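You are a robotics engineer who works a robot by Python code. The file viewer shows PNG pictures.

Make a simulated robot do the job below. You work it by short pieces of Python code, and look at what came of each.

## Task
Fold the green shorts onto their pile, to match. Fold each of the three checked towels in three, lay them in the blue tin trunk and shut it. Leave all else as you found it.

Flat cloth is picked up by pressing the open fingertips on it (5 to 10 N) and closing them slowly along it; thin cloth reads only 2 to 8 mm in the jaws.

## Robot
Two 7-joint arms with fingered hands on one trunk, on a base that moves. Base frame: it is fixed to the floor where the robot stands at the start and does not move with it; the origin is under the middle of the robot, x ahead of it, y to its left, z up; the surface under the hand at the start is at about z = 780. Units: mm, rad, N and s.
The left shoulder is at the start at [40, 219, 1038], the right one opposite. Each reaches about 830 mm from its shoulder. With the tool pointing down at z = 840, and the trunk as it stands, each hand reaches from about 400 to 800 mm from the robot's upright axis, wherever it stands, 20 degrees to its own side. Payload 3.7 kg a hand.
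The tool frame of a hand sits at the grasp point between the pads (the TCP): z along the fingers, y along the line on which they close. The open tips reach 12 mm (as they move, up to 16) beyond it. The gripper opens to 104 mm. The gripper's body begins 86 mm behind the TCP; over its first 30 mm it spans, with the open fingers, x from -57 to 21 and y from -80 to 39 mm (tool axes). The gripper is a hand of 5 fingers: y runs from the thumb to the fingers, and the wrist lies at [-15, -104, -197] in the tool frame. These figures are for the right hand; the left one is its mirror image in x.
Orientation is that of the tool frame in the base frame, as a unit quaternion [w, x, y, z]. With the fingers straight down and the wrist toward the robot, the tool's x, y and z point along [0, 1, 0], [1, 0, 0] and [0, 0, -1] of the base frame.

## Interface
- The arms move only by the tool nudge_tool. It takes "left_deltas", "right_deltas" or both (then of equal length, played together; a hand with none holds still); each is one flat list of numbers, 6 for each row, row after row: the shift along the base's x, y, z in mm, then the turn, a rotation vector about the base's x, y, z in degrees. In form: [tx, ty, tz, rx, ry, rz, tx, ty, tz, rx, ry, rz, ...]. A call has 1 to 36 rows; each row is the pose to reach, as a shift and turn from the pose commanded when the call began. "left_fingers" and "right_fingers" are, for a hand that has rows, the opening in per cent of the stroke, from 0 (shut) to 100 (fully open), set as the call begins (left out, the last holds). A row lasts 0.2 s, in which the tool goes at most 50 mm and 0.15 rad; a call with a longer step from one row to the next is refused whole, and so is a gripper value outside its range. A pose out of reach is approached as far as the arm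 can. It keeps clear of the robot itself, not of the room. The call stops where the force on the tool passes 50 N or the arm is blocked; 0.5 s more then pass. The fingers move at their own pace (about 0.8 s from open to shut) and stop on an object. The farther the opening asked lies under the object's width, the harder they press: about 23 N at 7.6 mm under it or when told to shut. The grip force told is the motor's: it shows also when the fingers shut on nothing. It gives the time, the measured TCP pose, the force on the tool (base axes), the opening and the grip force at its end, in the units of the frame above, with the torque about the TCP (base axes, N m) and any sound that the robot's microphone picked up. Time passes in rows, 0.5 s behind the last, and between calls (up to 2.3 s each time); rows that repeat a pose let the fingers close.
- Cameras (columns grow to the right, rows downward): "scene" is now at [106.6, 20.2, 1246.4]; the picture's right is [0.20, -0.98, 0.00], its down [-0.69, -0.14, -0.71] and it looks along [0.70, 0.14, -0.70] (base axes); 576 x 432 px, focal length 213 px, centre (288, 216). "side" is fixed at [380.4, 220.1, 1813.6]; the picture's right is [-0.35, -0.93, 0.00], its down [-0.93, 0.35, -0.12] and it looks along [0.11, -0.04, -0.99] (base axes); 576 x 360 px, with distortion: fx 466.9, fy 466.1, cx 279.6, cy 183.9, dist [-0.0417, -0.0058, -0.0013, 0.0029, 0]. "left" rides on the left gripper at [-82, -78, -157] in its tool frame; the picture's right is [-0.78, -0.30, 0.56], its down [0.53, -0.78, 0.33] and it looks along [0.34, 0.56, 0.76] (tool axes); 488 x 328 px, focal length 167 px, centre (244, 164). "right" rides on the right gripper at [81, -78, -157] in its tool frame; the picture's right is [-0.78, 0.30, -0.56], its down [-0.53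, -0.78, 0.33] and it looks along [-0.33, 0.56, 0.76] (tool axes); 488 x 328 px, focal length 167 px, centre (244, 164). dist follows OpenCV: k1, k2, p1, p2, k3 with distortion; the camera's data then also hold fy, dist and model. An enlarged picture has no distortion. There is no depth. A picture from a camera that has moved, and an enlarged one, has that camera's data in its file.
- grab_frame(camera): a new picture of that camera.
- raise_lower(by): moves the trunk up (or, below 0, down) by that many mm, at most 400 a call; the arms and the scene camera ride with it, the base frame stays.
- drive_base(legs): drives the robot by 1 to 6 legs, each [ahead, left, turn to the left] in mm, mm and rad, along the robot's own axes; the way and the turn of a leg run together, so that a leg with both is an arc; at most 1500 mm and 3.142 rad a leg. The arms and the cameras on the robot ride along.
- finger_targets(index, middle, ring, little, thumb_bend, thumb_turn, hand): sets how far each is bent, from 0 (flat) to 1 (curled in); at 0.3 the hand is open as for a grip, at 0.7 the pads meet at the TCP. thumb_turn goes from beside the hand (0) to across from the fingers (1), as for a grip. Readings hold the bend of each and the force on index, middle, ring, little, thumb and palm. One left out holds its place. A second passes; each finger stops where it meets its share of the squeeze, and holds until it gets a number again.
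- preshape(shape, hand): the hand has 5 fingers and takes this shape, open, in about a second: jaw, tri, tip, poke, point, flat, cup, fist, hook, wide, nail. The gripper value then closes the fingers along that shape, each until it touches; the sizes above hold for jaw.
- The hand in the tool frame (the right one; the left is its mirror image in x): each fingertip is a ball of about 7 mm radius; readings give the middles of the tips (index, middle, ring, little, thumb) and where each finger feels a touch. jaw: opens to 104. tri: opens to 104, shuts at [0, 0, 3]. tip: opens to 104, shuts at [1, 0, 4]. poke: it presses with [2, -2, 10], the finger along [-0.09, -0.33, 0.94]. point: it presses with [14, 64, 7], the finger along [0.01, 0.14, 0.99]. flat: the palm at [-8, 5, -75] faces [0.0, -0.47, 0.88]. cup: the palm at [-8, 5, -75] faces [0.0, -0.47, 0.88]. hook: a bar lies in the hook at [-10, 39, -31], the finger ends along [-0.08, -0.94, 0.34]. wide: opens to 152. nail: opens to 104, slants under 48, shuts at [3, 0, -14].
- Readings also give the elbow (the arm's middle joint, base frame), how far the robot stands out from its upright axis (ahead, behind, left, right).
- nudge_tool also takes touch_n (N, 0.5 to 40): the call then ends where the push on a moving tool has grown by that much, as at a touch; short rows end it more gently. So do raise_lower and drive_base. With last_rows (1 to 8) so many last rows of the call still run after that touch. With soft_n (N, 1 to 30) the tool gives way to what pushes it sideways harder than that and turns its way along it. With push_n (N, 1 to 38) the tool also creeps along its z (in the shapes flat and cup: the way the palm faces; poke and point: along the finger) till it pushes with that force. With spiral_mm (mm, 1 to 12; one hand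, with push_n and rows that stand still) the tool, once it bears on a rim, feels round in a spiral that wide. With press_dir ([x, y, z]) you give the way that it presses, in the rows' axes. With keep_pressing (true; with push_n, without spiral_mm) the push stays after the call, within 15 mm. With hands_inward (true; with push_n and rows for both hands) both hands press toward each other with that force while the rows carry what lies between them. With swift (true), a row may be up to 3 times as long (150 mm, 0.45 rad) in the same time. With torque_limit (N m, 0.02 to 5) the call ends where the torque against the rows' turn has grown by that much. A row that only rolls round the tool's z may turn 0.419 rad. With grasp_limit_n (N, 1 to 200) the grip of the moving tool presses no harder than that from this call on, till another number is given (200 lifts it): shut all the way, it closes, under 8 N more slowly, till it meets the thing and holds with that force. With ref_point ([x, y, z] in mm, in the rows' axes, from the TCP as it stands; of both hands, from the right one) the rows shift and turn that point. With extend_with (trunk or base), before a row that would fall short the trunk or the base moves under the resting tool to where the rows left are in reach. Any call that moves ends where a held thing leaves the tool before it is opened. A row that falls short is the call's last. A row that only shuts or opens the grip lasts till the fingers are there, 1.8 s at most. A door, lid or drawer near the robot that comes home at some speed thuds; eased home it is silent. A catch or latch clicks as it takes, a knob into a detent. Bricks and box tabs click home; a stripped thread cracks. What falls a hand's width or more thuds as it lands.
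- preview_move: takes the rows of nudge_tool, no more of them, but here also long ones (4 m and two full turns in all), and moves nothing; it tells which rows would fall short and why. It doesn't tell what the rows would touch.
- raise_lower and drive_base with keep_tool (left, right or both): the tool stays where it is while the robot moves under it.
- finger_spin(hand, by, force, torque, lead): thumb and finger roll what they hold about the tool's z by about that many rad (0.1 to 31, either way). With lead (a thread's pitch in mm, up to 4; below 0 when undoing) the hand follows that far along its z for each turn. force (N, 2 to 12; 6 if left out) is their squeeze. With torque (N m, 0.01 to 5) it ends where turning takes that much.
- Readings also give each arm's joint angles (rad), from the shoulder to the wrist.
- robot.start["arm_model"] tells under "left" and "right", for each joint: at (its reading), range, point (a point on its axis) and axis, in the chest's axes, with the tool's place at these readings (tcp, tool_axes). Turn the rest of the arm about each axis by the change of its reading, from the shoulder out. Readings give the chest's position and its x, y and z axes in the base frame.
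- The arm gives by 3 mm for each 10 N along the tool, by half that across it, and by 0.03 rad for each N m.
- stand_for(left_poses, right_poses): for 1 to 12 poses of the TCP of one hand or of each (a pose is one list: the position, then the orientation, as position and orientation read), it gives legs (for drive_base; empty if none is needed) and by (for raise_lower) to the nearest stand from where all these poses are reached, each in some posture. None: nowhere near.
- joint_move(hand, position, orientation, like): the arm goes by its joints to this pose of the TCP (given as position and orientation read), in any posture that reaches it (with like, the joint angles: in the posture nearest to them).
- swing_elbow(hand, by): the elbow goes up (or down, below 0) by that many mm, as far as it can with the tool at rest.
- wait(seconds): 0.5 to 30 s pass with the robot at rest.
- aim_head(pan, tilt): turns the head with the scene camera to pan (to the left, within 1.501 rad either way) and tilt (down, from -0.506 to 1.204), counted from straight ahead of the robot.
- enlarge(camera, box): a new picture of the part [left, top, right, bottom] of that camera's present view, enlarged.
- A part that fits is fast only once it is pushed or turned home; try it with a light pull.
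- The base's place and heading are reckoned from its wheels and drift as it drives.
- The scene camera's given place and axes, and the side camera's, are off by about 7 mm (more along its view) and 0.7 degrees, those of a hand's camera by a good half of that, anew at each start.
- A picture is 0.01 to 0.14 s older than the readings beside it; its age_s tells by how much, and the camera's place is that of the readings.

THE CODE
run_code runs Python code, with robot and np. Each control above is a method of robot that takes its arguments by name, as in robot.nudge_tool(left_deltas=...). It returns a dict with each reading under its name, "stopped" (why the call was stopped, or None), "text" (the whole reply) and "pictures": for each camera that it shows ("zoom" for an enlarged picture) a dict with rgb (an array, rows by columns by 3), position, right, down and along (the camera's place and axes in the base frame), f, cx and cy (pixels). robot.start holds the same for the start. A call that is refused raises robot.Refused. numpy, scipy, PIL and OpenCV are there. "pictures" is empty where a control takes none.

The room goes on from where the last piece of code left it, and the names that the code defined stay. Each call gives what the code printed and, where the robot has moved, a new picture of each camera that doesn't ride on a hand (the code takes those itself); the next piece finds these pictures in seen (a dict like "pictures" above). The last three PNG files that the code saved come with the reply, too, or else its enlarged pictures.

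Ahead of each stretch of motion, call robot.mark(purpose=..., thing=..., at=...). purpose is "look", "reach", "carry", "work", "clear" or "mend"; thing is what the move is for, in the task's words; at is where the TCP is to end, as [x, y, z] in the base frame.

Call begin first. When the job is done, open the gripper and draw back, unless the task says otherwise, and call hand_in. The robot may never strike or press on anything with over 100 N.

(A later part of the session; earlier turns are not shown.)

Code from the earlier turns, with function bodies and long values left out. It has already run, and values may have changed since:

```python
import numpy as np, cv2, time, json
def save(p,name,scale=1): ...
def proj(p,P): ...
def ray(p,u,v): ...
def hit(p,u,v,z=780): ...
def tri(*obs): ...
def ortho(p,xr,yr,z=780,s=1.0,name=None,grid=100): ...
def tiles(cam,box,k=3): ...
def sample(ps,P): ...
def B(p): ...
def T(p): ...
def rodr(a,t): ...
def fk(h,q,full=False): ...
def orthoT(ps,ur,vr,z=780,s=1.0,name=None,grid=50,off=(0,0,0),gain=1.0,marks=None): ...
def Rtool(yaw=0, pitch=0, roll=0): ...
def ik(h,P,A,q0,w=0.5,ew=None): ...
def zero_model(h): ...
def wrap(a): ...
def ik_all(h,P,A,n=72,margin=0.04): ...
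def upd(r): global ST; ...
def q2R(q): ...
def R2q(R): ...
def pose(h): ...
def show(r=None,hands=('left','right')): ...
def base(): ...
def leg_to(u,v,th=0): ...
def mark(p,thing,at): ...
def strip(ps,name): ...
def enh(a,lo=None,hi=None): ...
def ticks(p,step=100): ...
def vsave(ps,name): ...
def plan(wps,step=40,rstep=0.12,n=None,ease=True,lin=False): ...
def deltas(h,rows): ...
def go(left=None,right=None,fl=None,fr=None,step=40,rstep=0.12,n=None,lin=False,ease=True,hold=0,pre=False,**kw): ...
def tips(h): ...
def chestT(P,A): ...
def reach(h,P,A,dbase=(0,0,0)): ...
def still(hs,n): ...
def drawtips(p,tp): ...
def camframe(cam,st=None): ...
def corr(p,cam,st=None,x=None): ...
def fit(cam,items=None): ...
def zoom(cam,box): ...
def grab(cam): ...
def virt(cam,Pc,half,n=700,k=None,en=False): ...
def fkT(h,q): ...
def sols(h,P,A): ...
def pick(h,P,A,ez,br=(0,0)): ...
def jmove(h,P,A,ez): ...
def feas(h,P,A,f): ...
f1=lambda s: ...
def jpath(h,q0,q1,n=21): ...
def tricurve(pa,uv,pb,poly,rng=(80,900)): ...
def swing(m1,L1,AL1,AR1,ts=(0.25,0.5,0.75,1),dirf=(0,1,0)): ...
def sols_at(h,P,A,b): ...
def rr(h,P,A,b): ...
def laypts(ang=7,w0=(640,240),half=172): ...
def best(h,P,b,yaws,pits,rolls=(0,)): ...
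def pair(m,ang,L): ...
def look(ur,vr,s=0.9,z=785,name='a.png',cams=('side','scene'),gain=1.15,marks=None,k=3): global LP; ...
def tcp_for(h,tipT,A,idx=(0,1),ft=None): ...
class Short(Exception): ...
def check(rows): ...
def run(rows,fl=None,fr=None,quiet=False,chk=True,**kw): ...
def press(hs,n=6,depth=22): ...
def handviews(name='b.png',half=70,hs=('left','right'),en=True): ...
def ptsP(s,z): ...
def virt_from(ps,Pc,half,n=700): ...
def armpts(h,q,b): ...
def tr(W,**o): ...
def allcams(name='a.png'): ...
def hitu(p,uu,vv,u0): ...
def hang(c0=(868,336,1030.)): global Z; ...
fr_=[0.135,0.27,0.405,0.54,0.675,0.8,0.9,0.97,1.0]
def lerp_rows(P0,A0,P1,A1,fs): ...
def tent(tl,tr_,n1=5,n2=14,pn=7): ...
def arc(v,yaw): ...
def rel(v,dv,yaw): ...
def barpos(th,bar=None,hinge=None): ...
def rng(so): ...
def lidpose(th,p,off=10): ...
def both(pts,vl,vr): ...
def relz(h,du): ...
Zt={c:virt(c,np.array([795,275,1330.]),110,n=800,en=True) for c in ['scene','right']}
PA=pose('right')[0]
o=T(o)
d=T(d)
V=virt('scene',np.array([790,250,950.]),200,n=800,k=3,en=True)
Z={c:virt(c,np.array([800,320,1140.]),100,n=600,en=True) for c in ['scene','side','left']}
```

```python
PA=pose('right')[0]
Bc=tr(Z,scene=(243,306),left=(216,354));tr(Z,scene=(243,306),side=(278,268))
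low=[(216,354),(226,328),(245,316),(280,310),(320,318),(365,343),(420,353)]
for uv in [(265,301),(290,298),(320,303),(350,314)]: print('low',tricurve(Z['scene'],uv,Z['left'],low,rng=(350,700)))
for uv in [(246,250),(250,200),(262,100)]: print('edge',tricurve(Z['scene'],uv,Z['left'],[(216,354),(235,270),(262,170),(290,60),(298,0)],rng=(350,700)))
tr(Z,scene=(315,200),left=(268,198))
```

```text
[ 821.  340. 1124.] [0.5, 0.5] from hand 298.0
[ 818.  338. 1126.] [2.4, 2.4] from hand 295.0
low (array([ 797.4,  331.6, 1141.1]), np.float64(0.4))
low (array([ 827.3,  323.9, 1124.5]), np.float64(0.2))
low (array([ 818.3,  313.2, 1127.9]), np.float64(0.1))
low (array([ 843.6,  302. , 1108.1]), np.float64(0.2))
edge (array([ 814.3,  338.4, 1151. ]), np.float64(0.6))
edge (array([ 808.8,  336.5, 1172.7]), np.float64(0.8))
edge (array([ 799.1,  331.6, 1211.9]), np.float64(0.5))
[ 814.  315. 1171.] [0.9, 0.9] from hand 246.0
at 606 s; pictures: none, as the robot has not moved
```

```python
mark('reach','free corner of the orange towel',(824,321,1145))
AL=Rtool(5,0,-75)
go(left=[((823,375,1145),AL),((824,321,1145),AL)],step=25,quiet=True)
print(tips('left').round())
Z={c:virt(c,np.array([822,322,1143.]),50,n=600,en=True) for c in ['scene','side','left']}
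vsave([drawtips(p,tips('left')) for p in Z.values()],'c.png')
```

```text
[[ 846.  320. 1150.]
 [ 846.  322. 1134.]
 [ 845.  331. 1118.]
 [ 845.  346. 1106.]
 [ 799.  317. 1144.]]
at 610 s; pictures: scene, side, c.png
```

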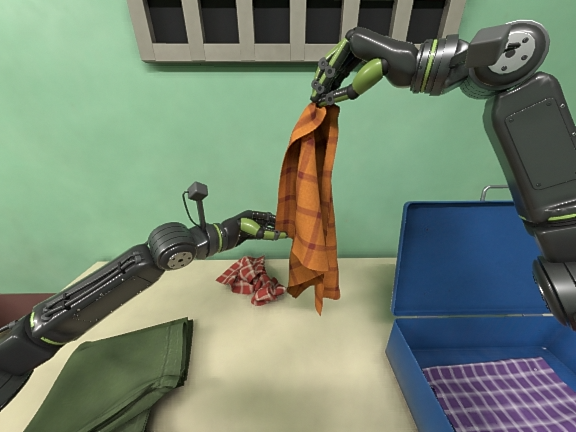

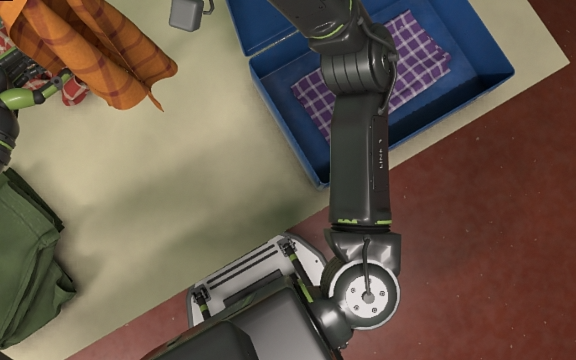

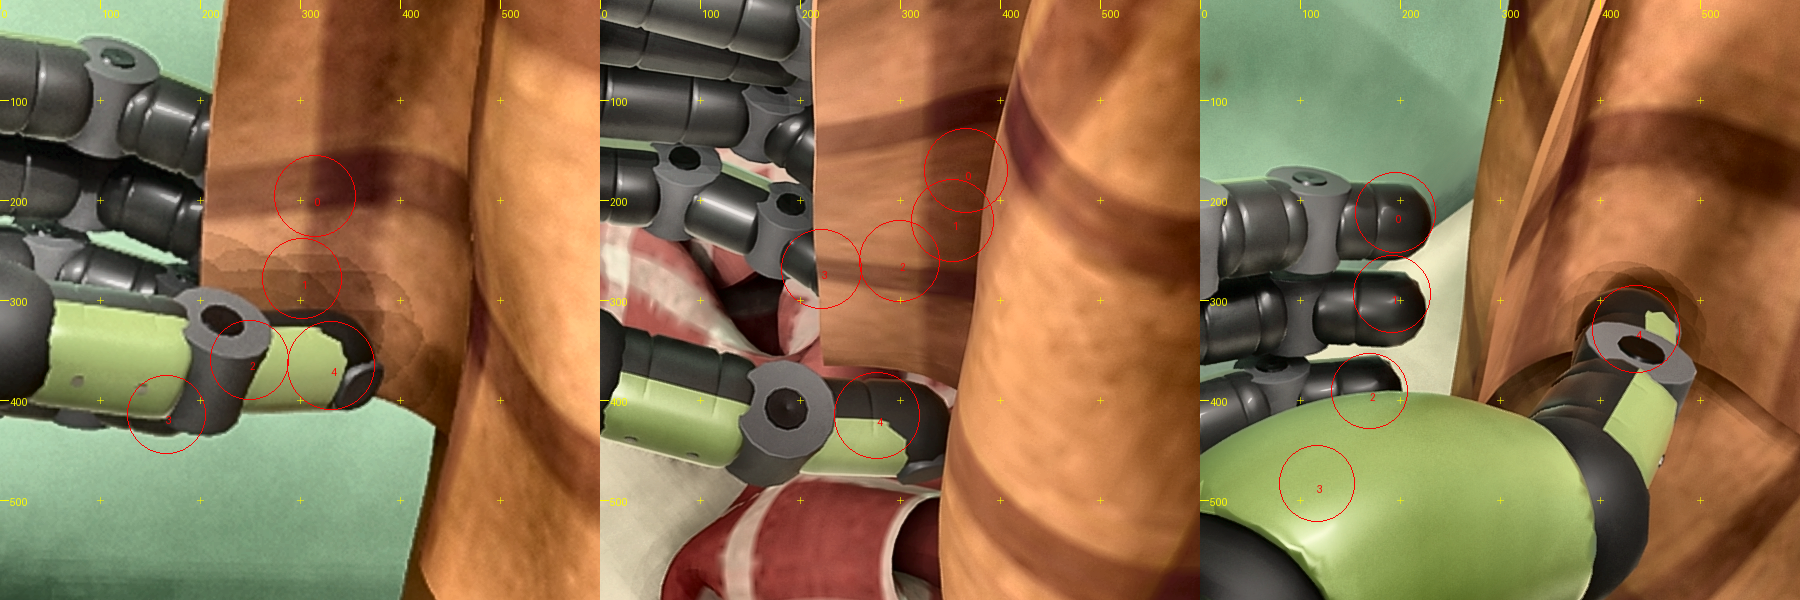

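```python
run(still(['left'],2),fl=0,chk=False,quiet=True)
V=virt('left',pose('left')[0],50,n=600,en=True);V2=virt('scene',pose('left')[0],50,n=600,en=True);vsave([V,V2],'b.png')
mark('work','orange towel',(865,200,1310))
upd(robot.drive_base(legs=[leg_to(130,335,0)]));print(base())
ALh=Rtool(-5,35,-20);ARh=Rtool(10,38,0)
wl,wr=swing((862,336,1315),272,ALh,ARh)
for i,dz in enumerate((20,28,16,0)):
    wl[i]=(wl[i][0]+[0,0,dz],wl[i][1]);wr[i]=(wr[i][0]+[0,0,dz],wr[i][1])
print([ (a[0].round(),b[0].round()) for a,b in zip(wl,wr)])
go(left=wl,right=wr,step=30)
upd(robot.aim_head(pan=0.0,tilt=0.65))
hang((862,336,1060.))
```

```text
(array([136.4, 339.5]), -0.004, 1147.6)
[(array([ 736.,  393., 1192.]), array([ 708.,  247., 1422.])), (array([ 779.,  432., 1240.]), array([ 759.,  218., 1409.])), (array([ 821.,  459., 1277.]), array([ 810.,  202., 1366.])), (array([ 862.,  472., 1315.]), array([ 862.,  200., 1315.]))]
left T [ 862.9  471.3 1313.7] z [ 0.54 -0.33 -0.77] y [0.84 0.13 0.53] F [ 0.2 -1.2 -0.7] w 0.0 gf 23.7 ff [0.1, 0.0, 0.0, 0.1, 0.0, 0.1] el [ 459.  665. 1244.] q [ 1.88  0.41 -1.17  1.    1.02 -0.98  0.81]
right T [ 863.5  200.7 1315.8] z [ 0.61  0.1  -0.79] y [0.78 0.14 0.62] F [-0.1  2.  -0.5] w 0.3 gf 23.2 ff [0.0, 0.0, 0.0, 0.0, 0.0, 0.0] el [ 462.   15. 1240.] q [ 1.86  0.39 -1.12  1.01  0.93 -0.99  0.48]
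at 627 s; pictures: scene, side, b.png, c.png
```

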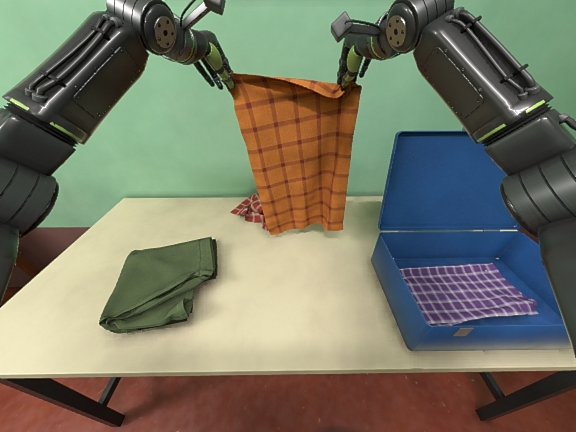

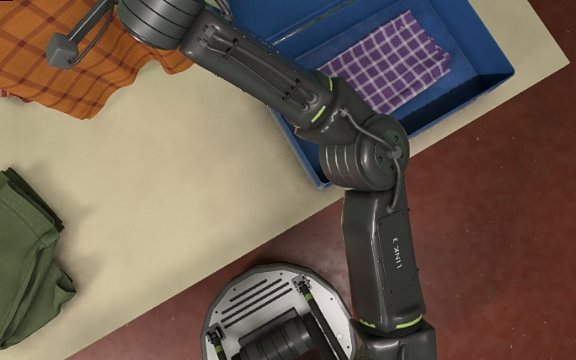

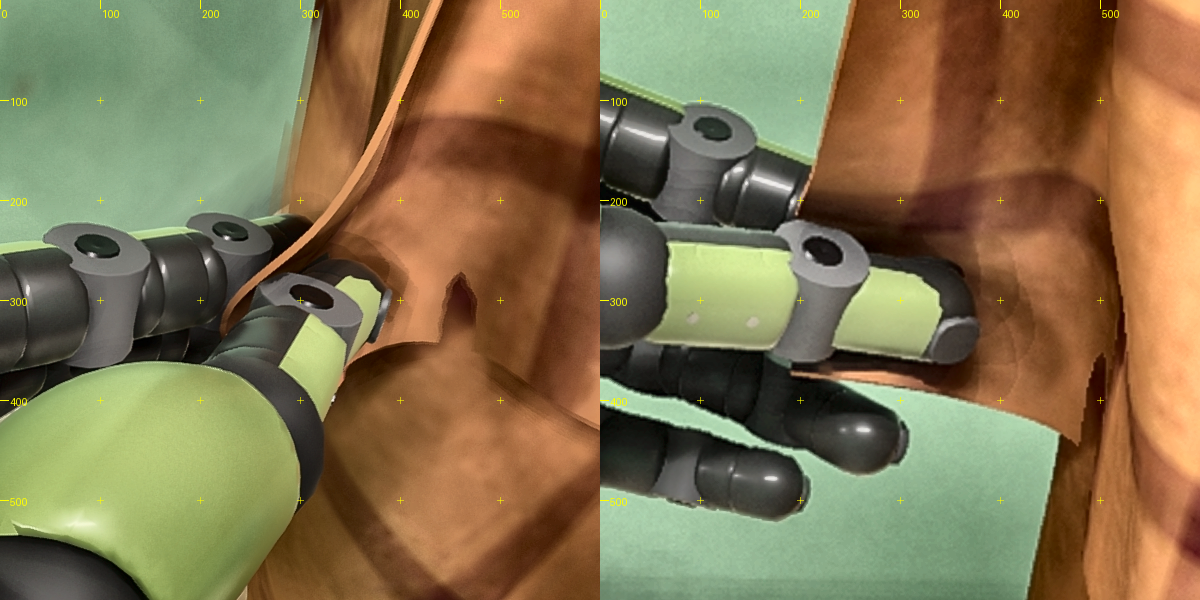

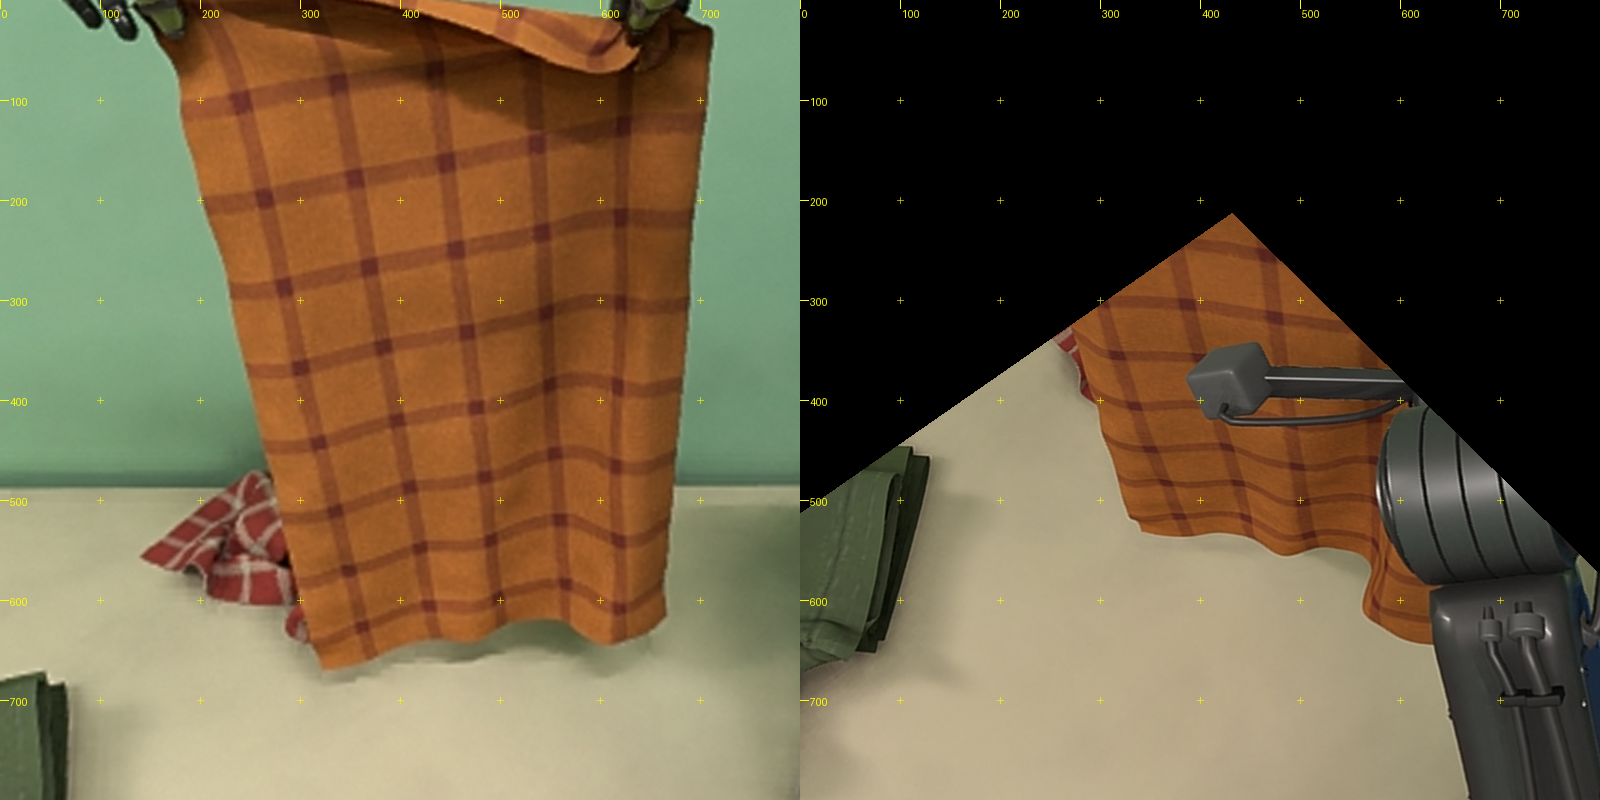

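```python
go(left=[((863,466,1326),Rtool(-8,35,-20))],right=[((863,207,1278),Rtool(14,38,0))],n=6)
upd(robot.wait(seconds=1.0))
Z={c:virt(c,np.array([862,336,1060.]),300,n=800,k=2) for c in ['scene','side']}
vsave(list(Z.values()),'c.png')
vsave([virt(h,pose(h)[0]-[0,0,20],90,n=600,en=True) for h in ('left','right')]+[virt('scene',pose('right')[0]-[0,0,20],90,n=600,en=True)],'b.png')
```

```text
left T [ 862.1  464.5 1327. ] z [ 0.53 -0.36 -0.77] y [0.84 0.08 0.54] F [-0.2  0.   0.2] w 0.0 gf 23.2 ff [0.0, 0.1, 0.0, 0.0, 0.0, 0.1] el [ 457.  658. 1249.] q [ 1.89  0.38 -1.13  0.92  1.09 -0.96  0.69]
right T [ 864.6  206.9 1277.8] z [ 0.6   0.14 -0.79] y [0.76 0.19 0.62] F [-0.6  0.2 -0.4] w 0.3 gf 23.0 ff [0.0, 0.0, 0.0, 0.0, 0.0, 0.0] el [ 461.   -0. 1212.] q [ 1.77  0.44 -1.1   1.12  0.93 -0.94  0.48]
at 631 s; pictures: scene, side, c.png, b.png
```

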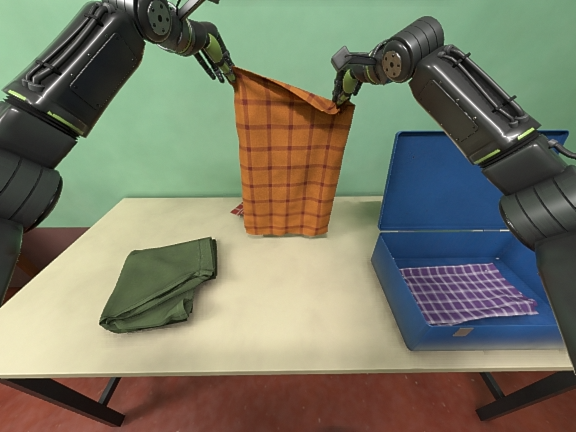

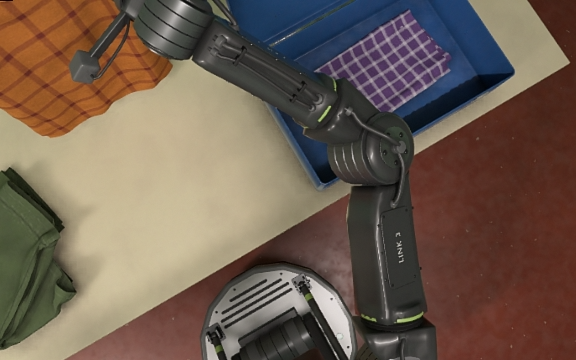

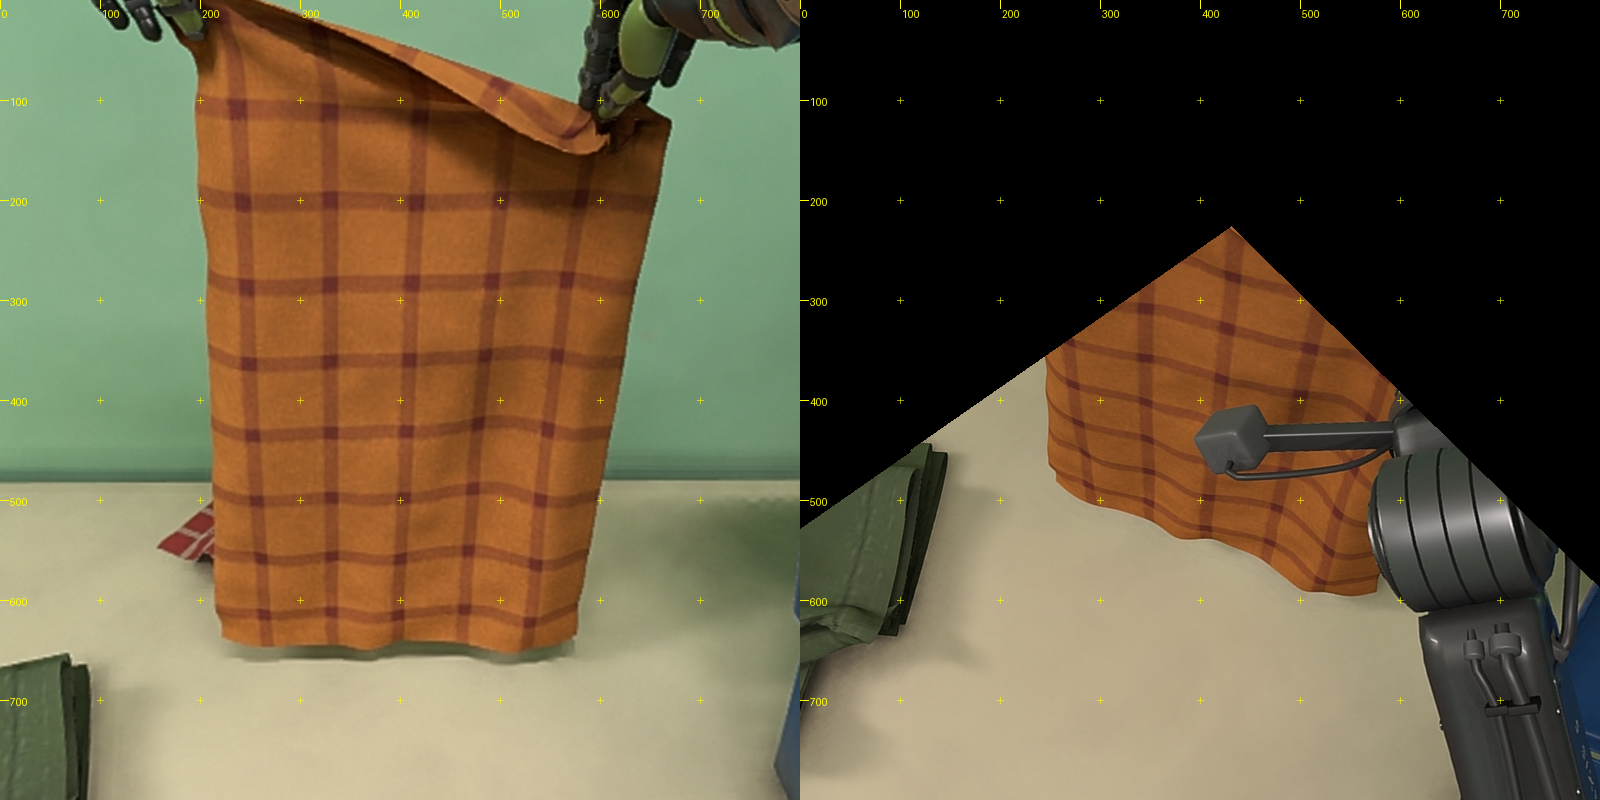

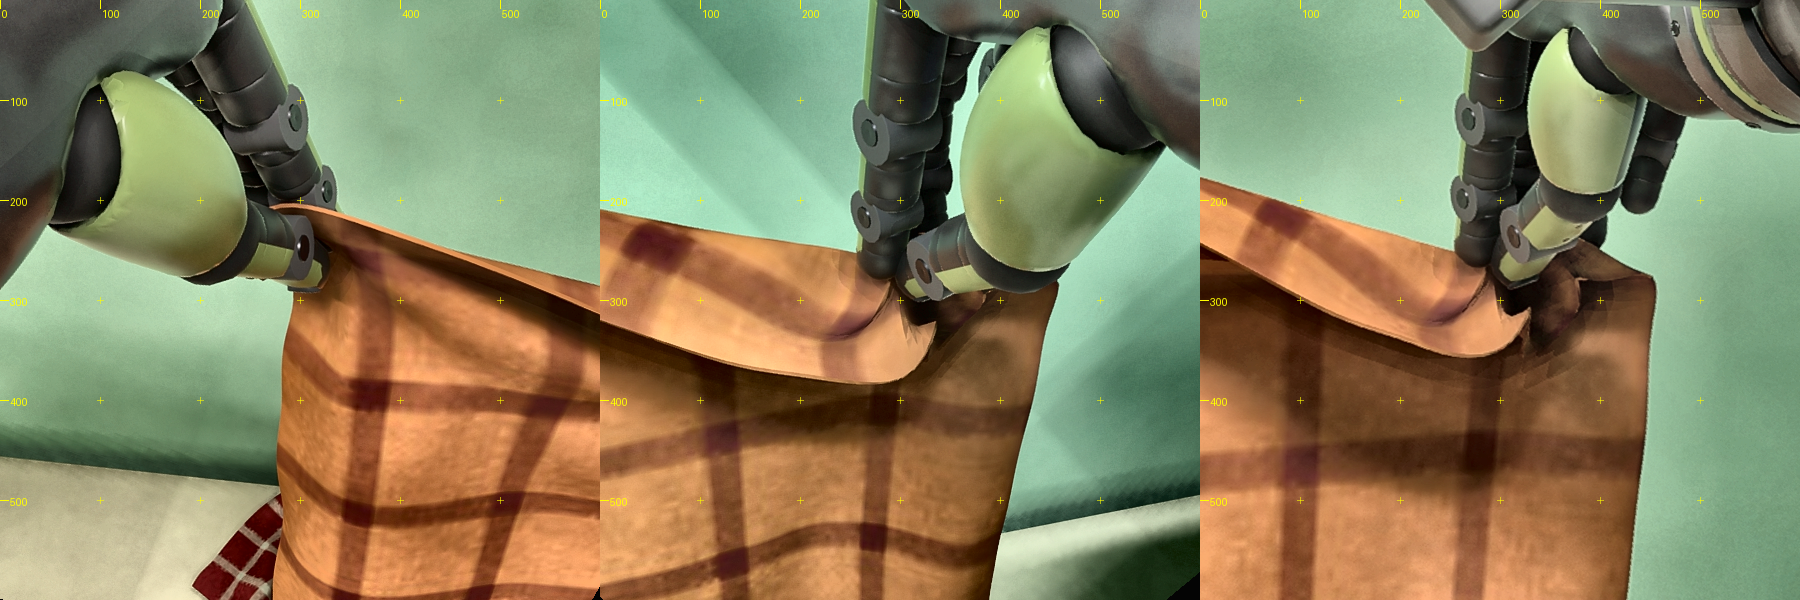

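```python
PA=pose('left')[0]
for uv in [(222,637),(290,644),(370,649),(450,641),(520,650),(575,637)]:
    print(tricurve(Z['scene'],uv,Z['side'],[(257,480),(290,502),(340,515),(385,539),(410,538),(460,555),(510,589),(550,596),(577,592)],rng=(500,1100)))
print([int(hitu(Z['scene'],x,y,858)[2]) for x,y in [(238,110),(243,203),(247,287),(250,364),(253,436),(255,500),(260,558),(264,615),(266,642)]])
print([hitu(Z['scene'],x,y,858).round() for x,y in [(198,200),(660,200),(210,430),(612,430),(222,637),(575,637)]])
Vt=virt('scene',np.array([862,460,1320.]),60,n=600,en=True);vsave([Vt],'c.png')
```

```text
(array([870.1, 491.9, 823.8]), np.float64(7.8))
(array([859.3, 431. , 825.6]), np.float64(0.1))
(array([860.8, 362.1, 818.7]), np.float64(0.2))
(array([868.2, 292.3, 821.2]), np.float64(0.3))
(array([854.7, 232.8, 823.3]), np.float64(0.3))
(array([856.8, 186.2, 835.9]), np.float64(0.1))
[1270, 1209, 1150, 1091, 1031, 973, 917, 858, 828]
[array([ 858.,  471., 1212.]), array([ 858.,  162., 1212.]), array([ 858.,  480., 1036.]), array([ 858.,  175., 1037.]), array([858., 489., 834.]), array([858., 186., 835.])]
at 631 s; pictures: c.png
```

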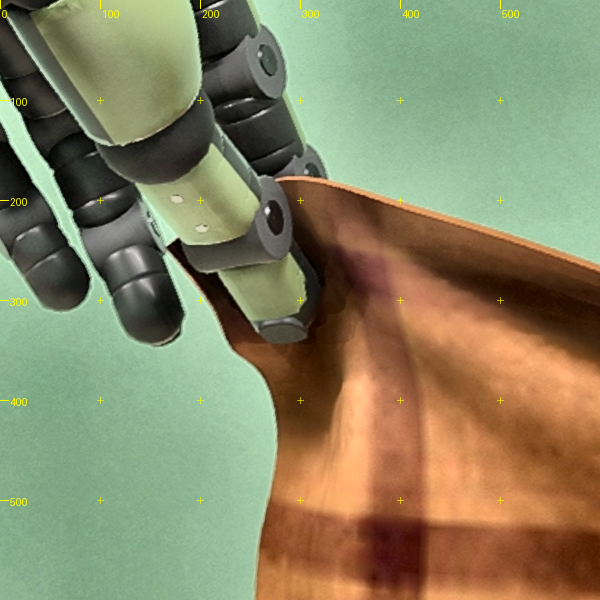

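```python
mark('work','orange towel',(600,208,1066))
PL,AL=pose('left');PR,AR=pose('right')
L1=np.array([592,465,1114.]);R1=np.array([601,208,1066.])
rows={'left':lerp_rows(PL,AL,L1,Rtool(-3,0,-18),fr_),'right':lerp_rows(PR,AR,R1,Rtool(8,0,10),fr_)}
run(rows)
upd(robot.aim_head(pan=0.0,tilt=0.9))
look((440,960),(60,600),s=1.3,name='c.png',k=2)
```

```text
left T [ 592.3  467.  1113.2] z [-0.01 -0.31 -0.95] y [ 1.   -0.05  0.  ] F [-1.   0.3  0.4] w 0.0 gf 23.2 ff [0.0, 0.0, 0.0, 0.0, 0.1, 0.1] el [ 383.  793. 1178.] q [ 1.68  0.9  -1.15  2.06  1.39 -1.45  1.22]
right T [ 599.   210.1 1066.2] z [-0.03  0.18 -0.98] y [ 0.99  0.14 -0.  ] F [-0.1  0.5 -0.1] w 0.3 gf 23.6 ff [0.0, 0.0, 0.0, 0.0, 0.0, 0.0] el [ 396. -108. 1152.] q [ 1.54  0.85 -1.13  2.08  1.26 -1.49  1.1 ]
at 636 s; pictures: scene, side, c.png
```

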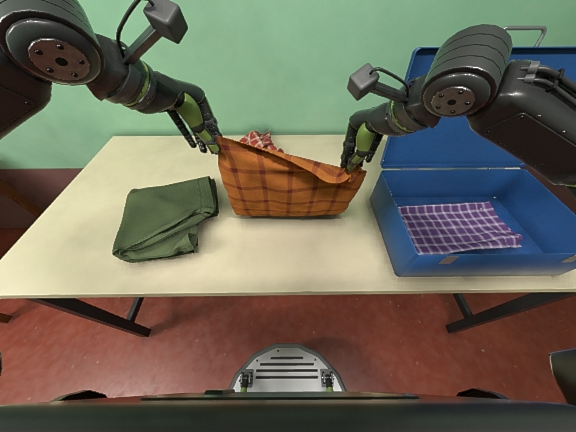

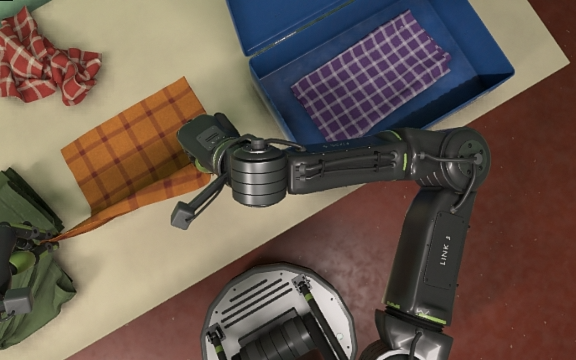

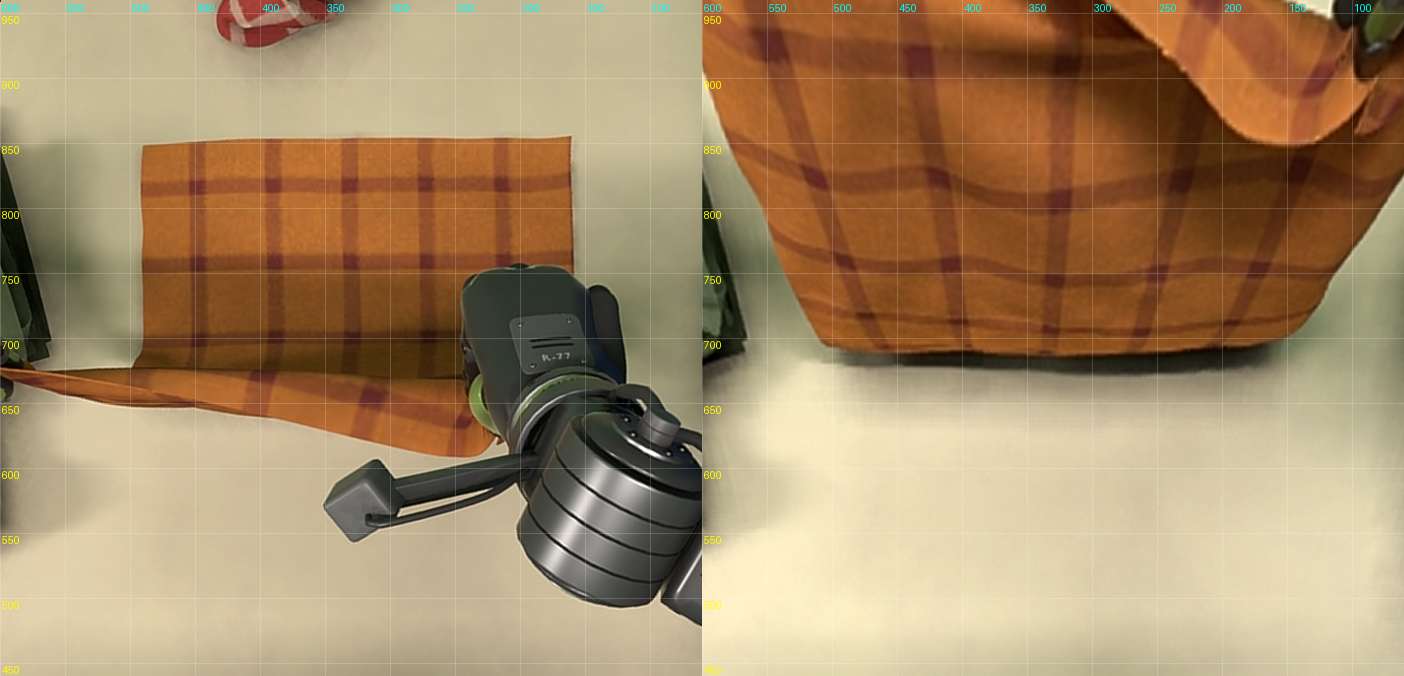

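```python
mark('work','orange towel',(592,219,808))
vl,vr=479,219
wl=[((535,vl-4,1020),Rtool(-2,-14,-18)),((502,vl,929),Rtool(0,-22,-16)),((552,vl,906),Rtool(0,-20,-16)),((608,vl,864),Rtool(0,-16,-15)),((641,vl,810),Rtool(0,-12,-14))]
wr=[((540,vr-4,972),Rtool(6,-14,10)),((502,vr,881),Rtool(5,-22,8)),((534,vr,866),Rtool(5,-20,6)),((570,vr,842),Rtool(5,-14,3)),((593,vr,810),Rtool(5,-8,0))]
go(left=wl,right=wr,step=25)
look((440,900),(100,600),s=1.5,name='c.png')
Z={'left':virt('left',np.array([630,430,795.]),100,n=800,en=True),'right':virt('right',np.array([590,250,795.]),100,n=800,en=True)}
vsave(list(Z.values()),'b.png')
```

```text
left T [641.  477.2 810.8] z [-0.22 -0.24 -0.95] y [ 0.98 -0.05 -0.21] F [ 1.1 -1.8 -0.1] w 0.0 gf 22.7 ff [0.0, 0.1, 0.1, 0.0, 0.1, 0.1] el [ 394.  770. 1060.] q [ 1.17  0.79 -1.45  1.73  1.02 -1.01  1.08]
right T [592.1 216.9 808.6] z [-0.14 -0.02 -0.99] y [ 0.99  0.09 -0.14] F [ 0.3  0.5 -1.4] w 0.3 gf 23.1 ff [0.1, 0.0, 0.0, 0.0, 0.0, 0.0] el [ 406.  -77. 1047.] q [ 1.15  0.72 -1.49  1.97  0.72 -1.32  1.24]
at 640 s; pictures: scene, side, c.png, b.png
```

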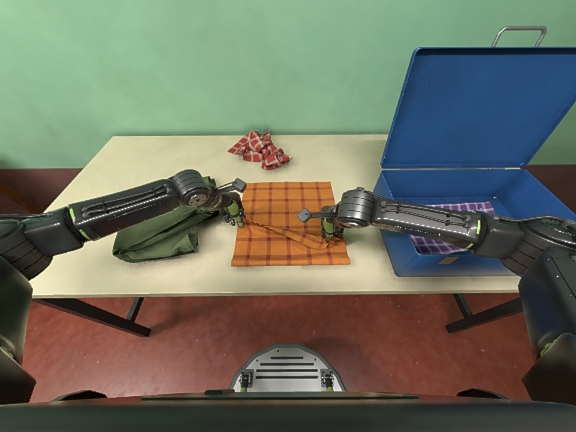

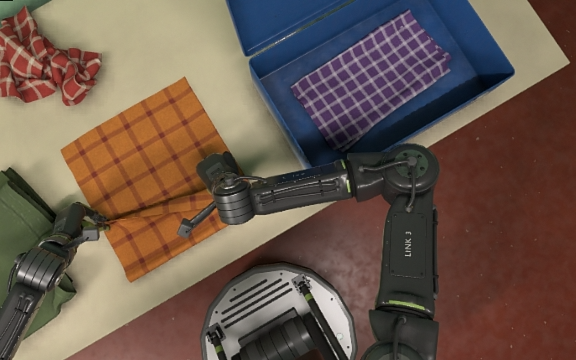

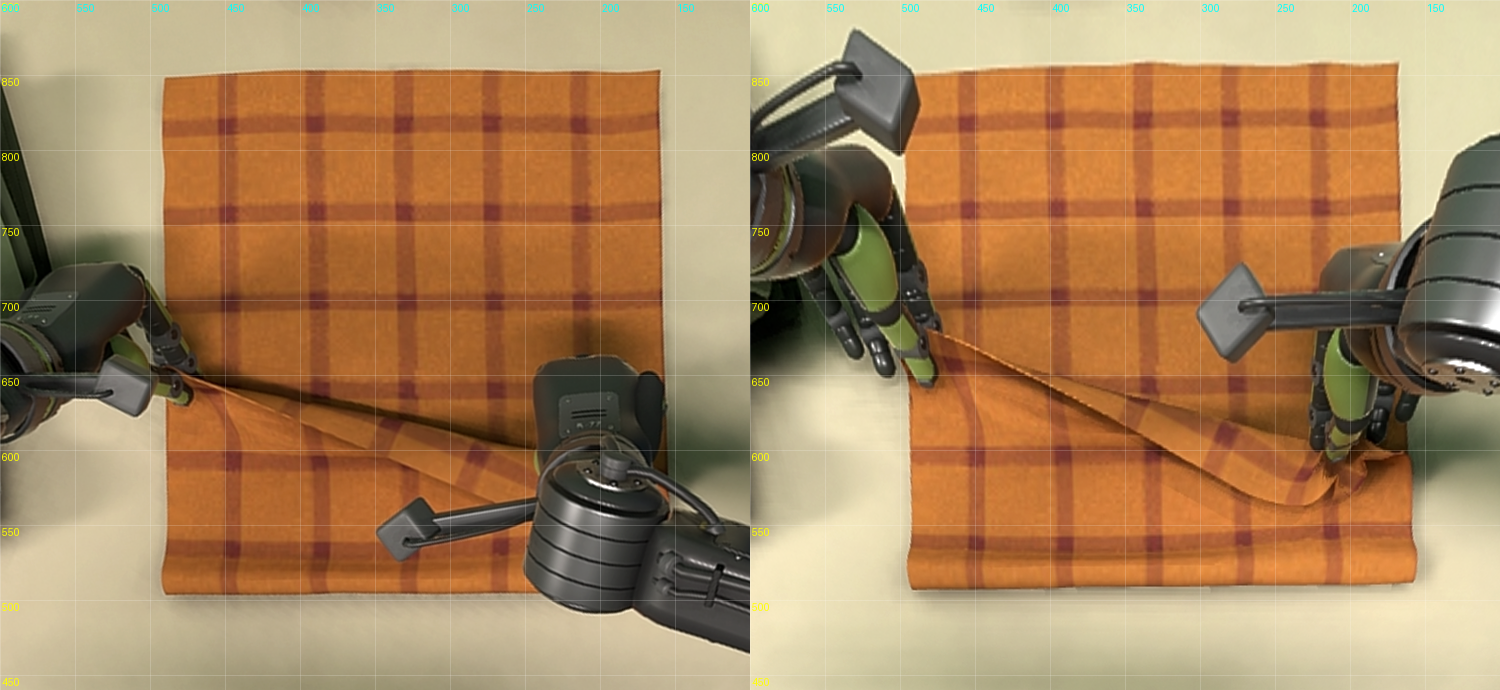

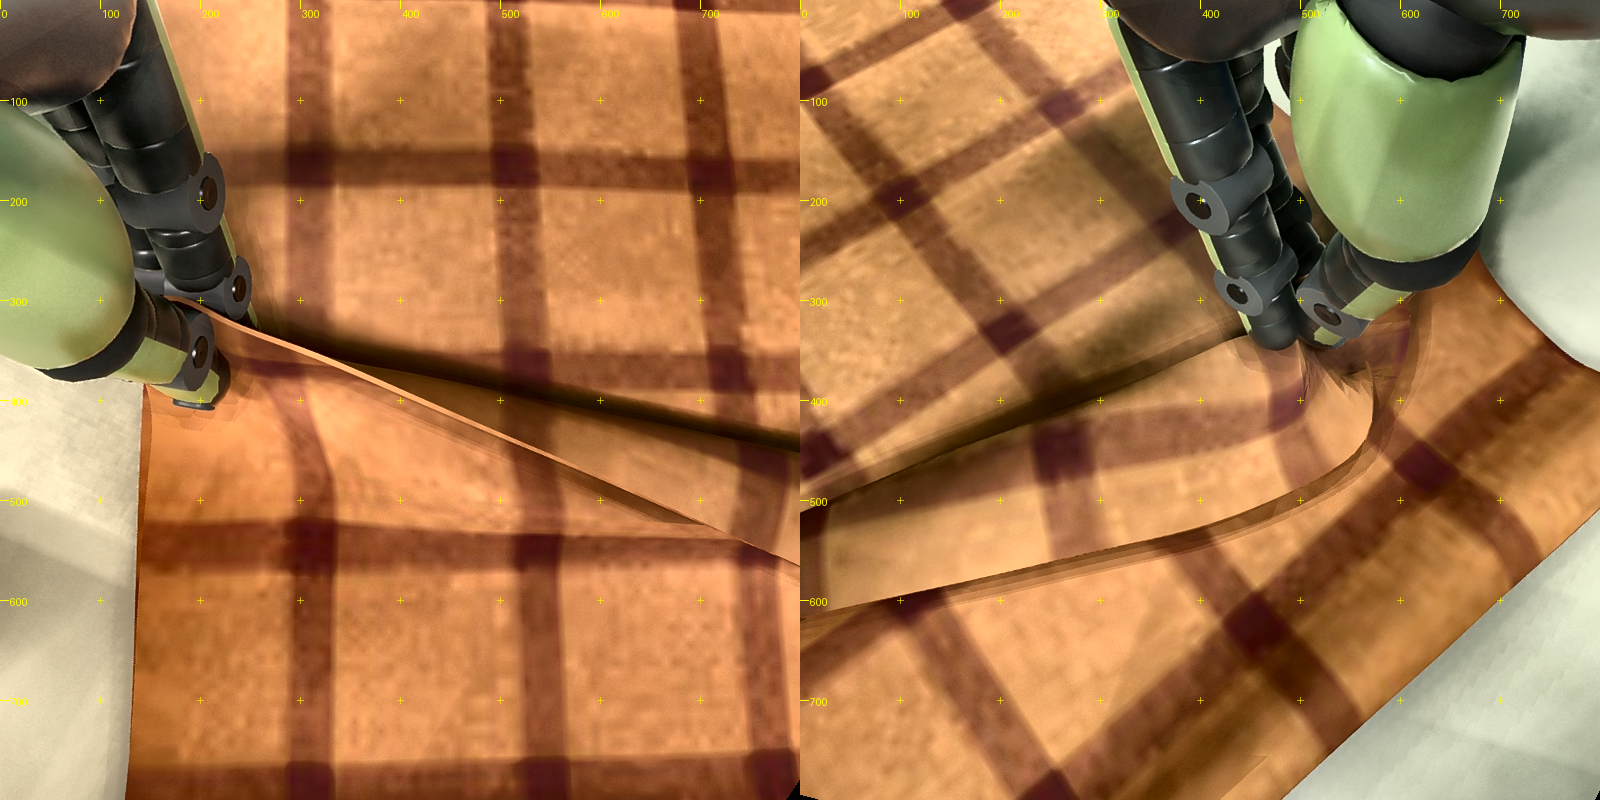

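```python
mark('clear','orange towel',(650,215,870))
PL,AL=pose('left');PR,AR=pose('right')
rows={'left':[(PL+[8,0,-1],AL),(PL+[26,-2,-1],AL),(PL+[48,-4,0],AL),(PL+[62,-4,10],AL),(PL+[66,-4,35],AL),(PL+[66,-4,58],AL)],
      'right':[(PR+[8,0,0],AR),(PR+[28,-2,0],AR),(PR+[54,-6,0],AR),(PR+[80,-9,4],AR),(PR+[98,-10,28],AR),(PR+[104,-10,58],AR)]}
run(rows,fl=25,fr=20)
look((440,900),(100,600),s=1.5,name='c.png')
Z={'left':virt('left',np.array([640,430,795.]),100,n=800,en=True),'right':virt('right',np.array([620,230,795.]),100,n=800,en=True)}
vsave(list(Z.values()),'b.png')
```

```text
left T [706.5 475.2 869.5] z [-0.21 -0.24 -0.95] y [ 0.98 -0.05 -0.21] F [-0.8  0.2  0.3] w 27.2 gf 0.0 ff [0.0, 0.0, 0.0, 0.1, 0.1, 0.0] el [ 427.  738. 1085.] q [ 1.32  0.67 -1.42  1.49  1.21 -1.08  0.9 ]
right T [697.3 205.7 866.7] z [-0.14 -0.02 -0.99] y [ 0.99  0.09 -0.14] F [ 0.6 -0.2  0.3] w 22.5 gf 0.0 ff [0.1, 0.0, 0.0, 0.0, 0.0, 0.0] el [ 439.  -45. 1083.] q [ 1.31  0.61 -1.41  1.59  0.95 -1.27  0.95]
at 642 s; pictures: scene, side, c.png, b.png
```

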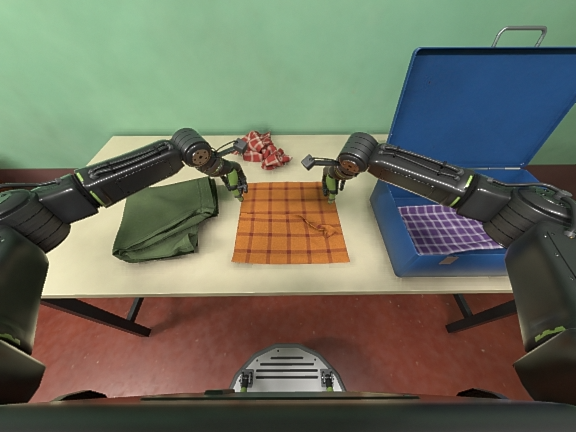

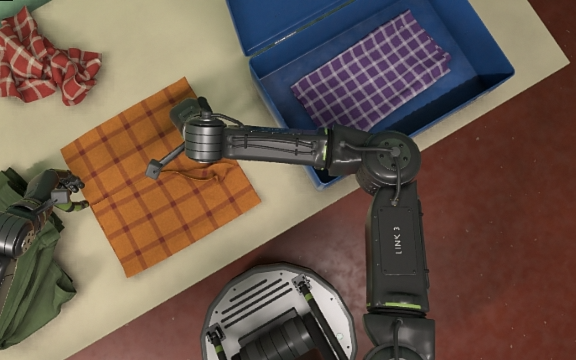

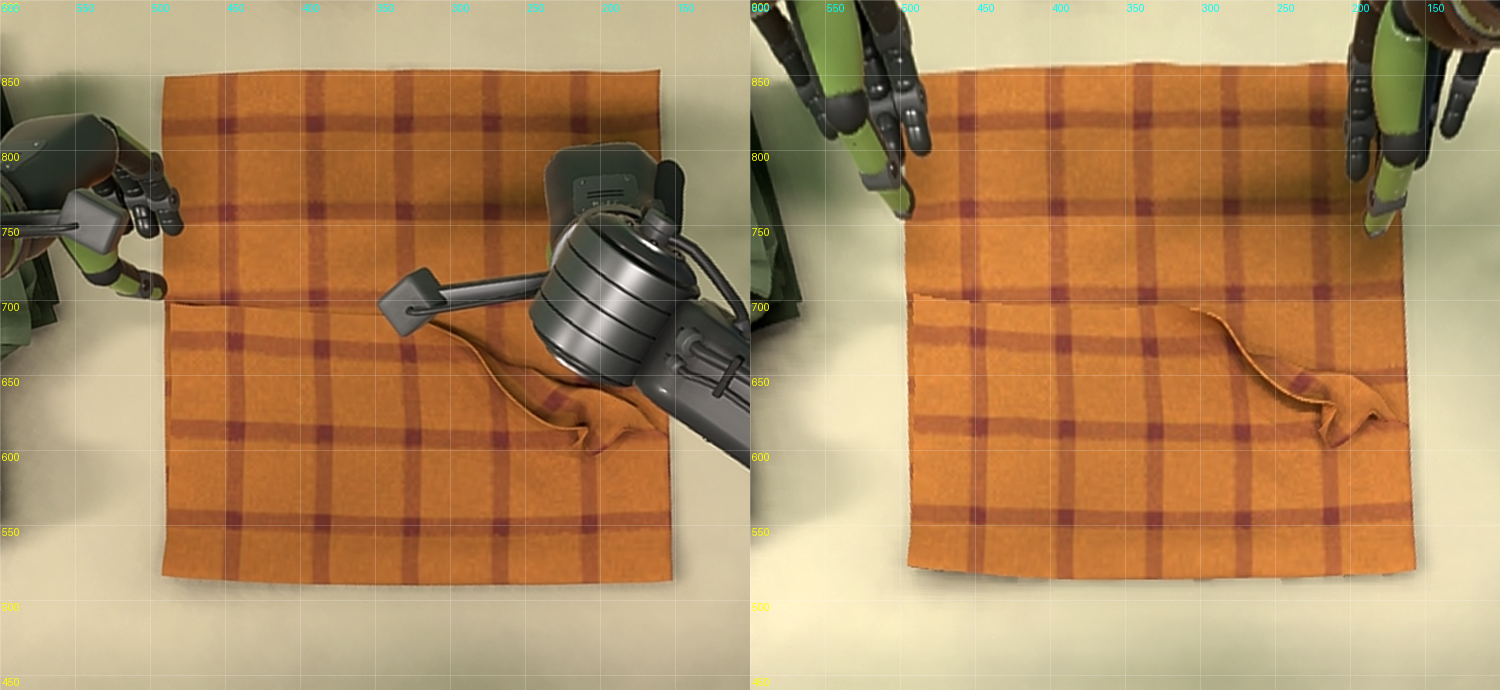

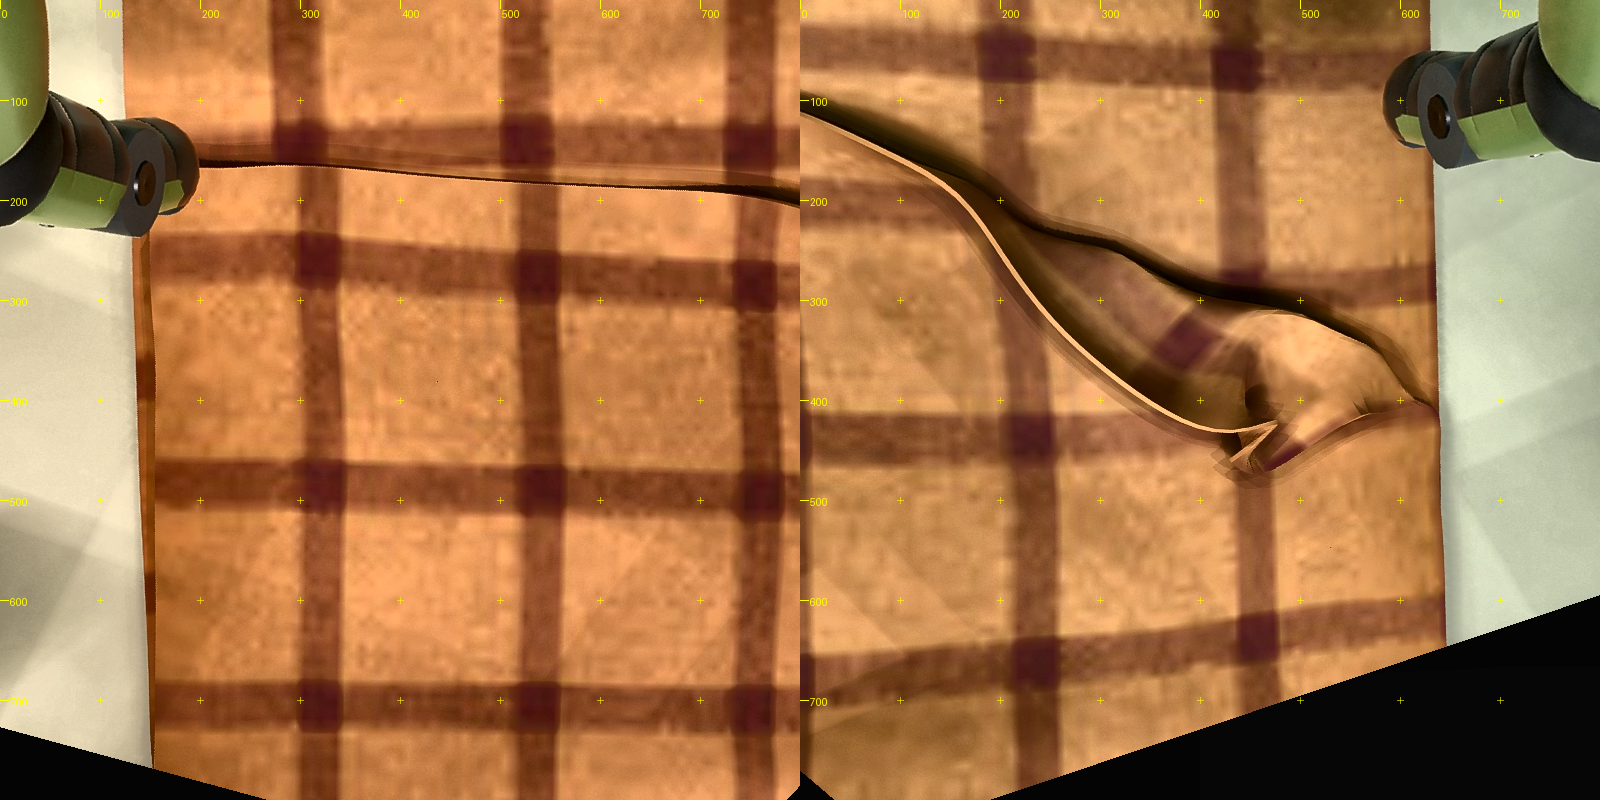

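```python
Z={c:virt(c,np.array([635,230,800.]),70,n=600,en=True,k=6) for c in ['scene','side','right']}
vsave(list(Z.values()),'c.png')
```

```text
at 642 s; pictures: c.png
```

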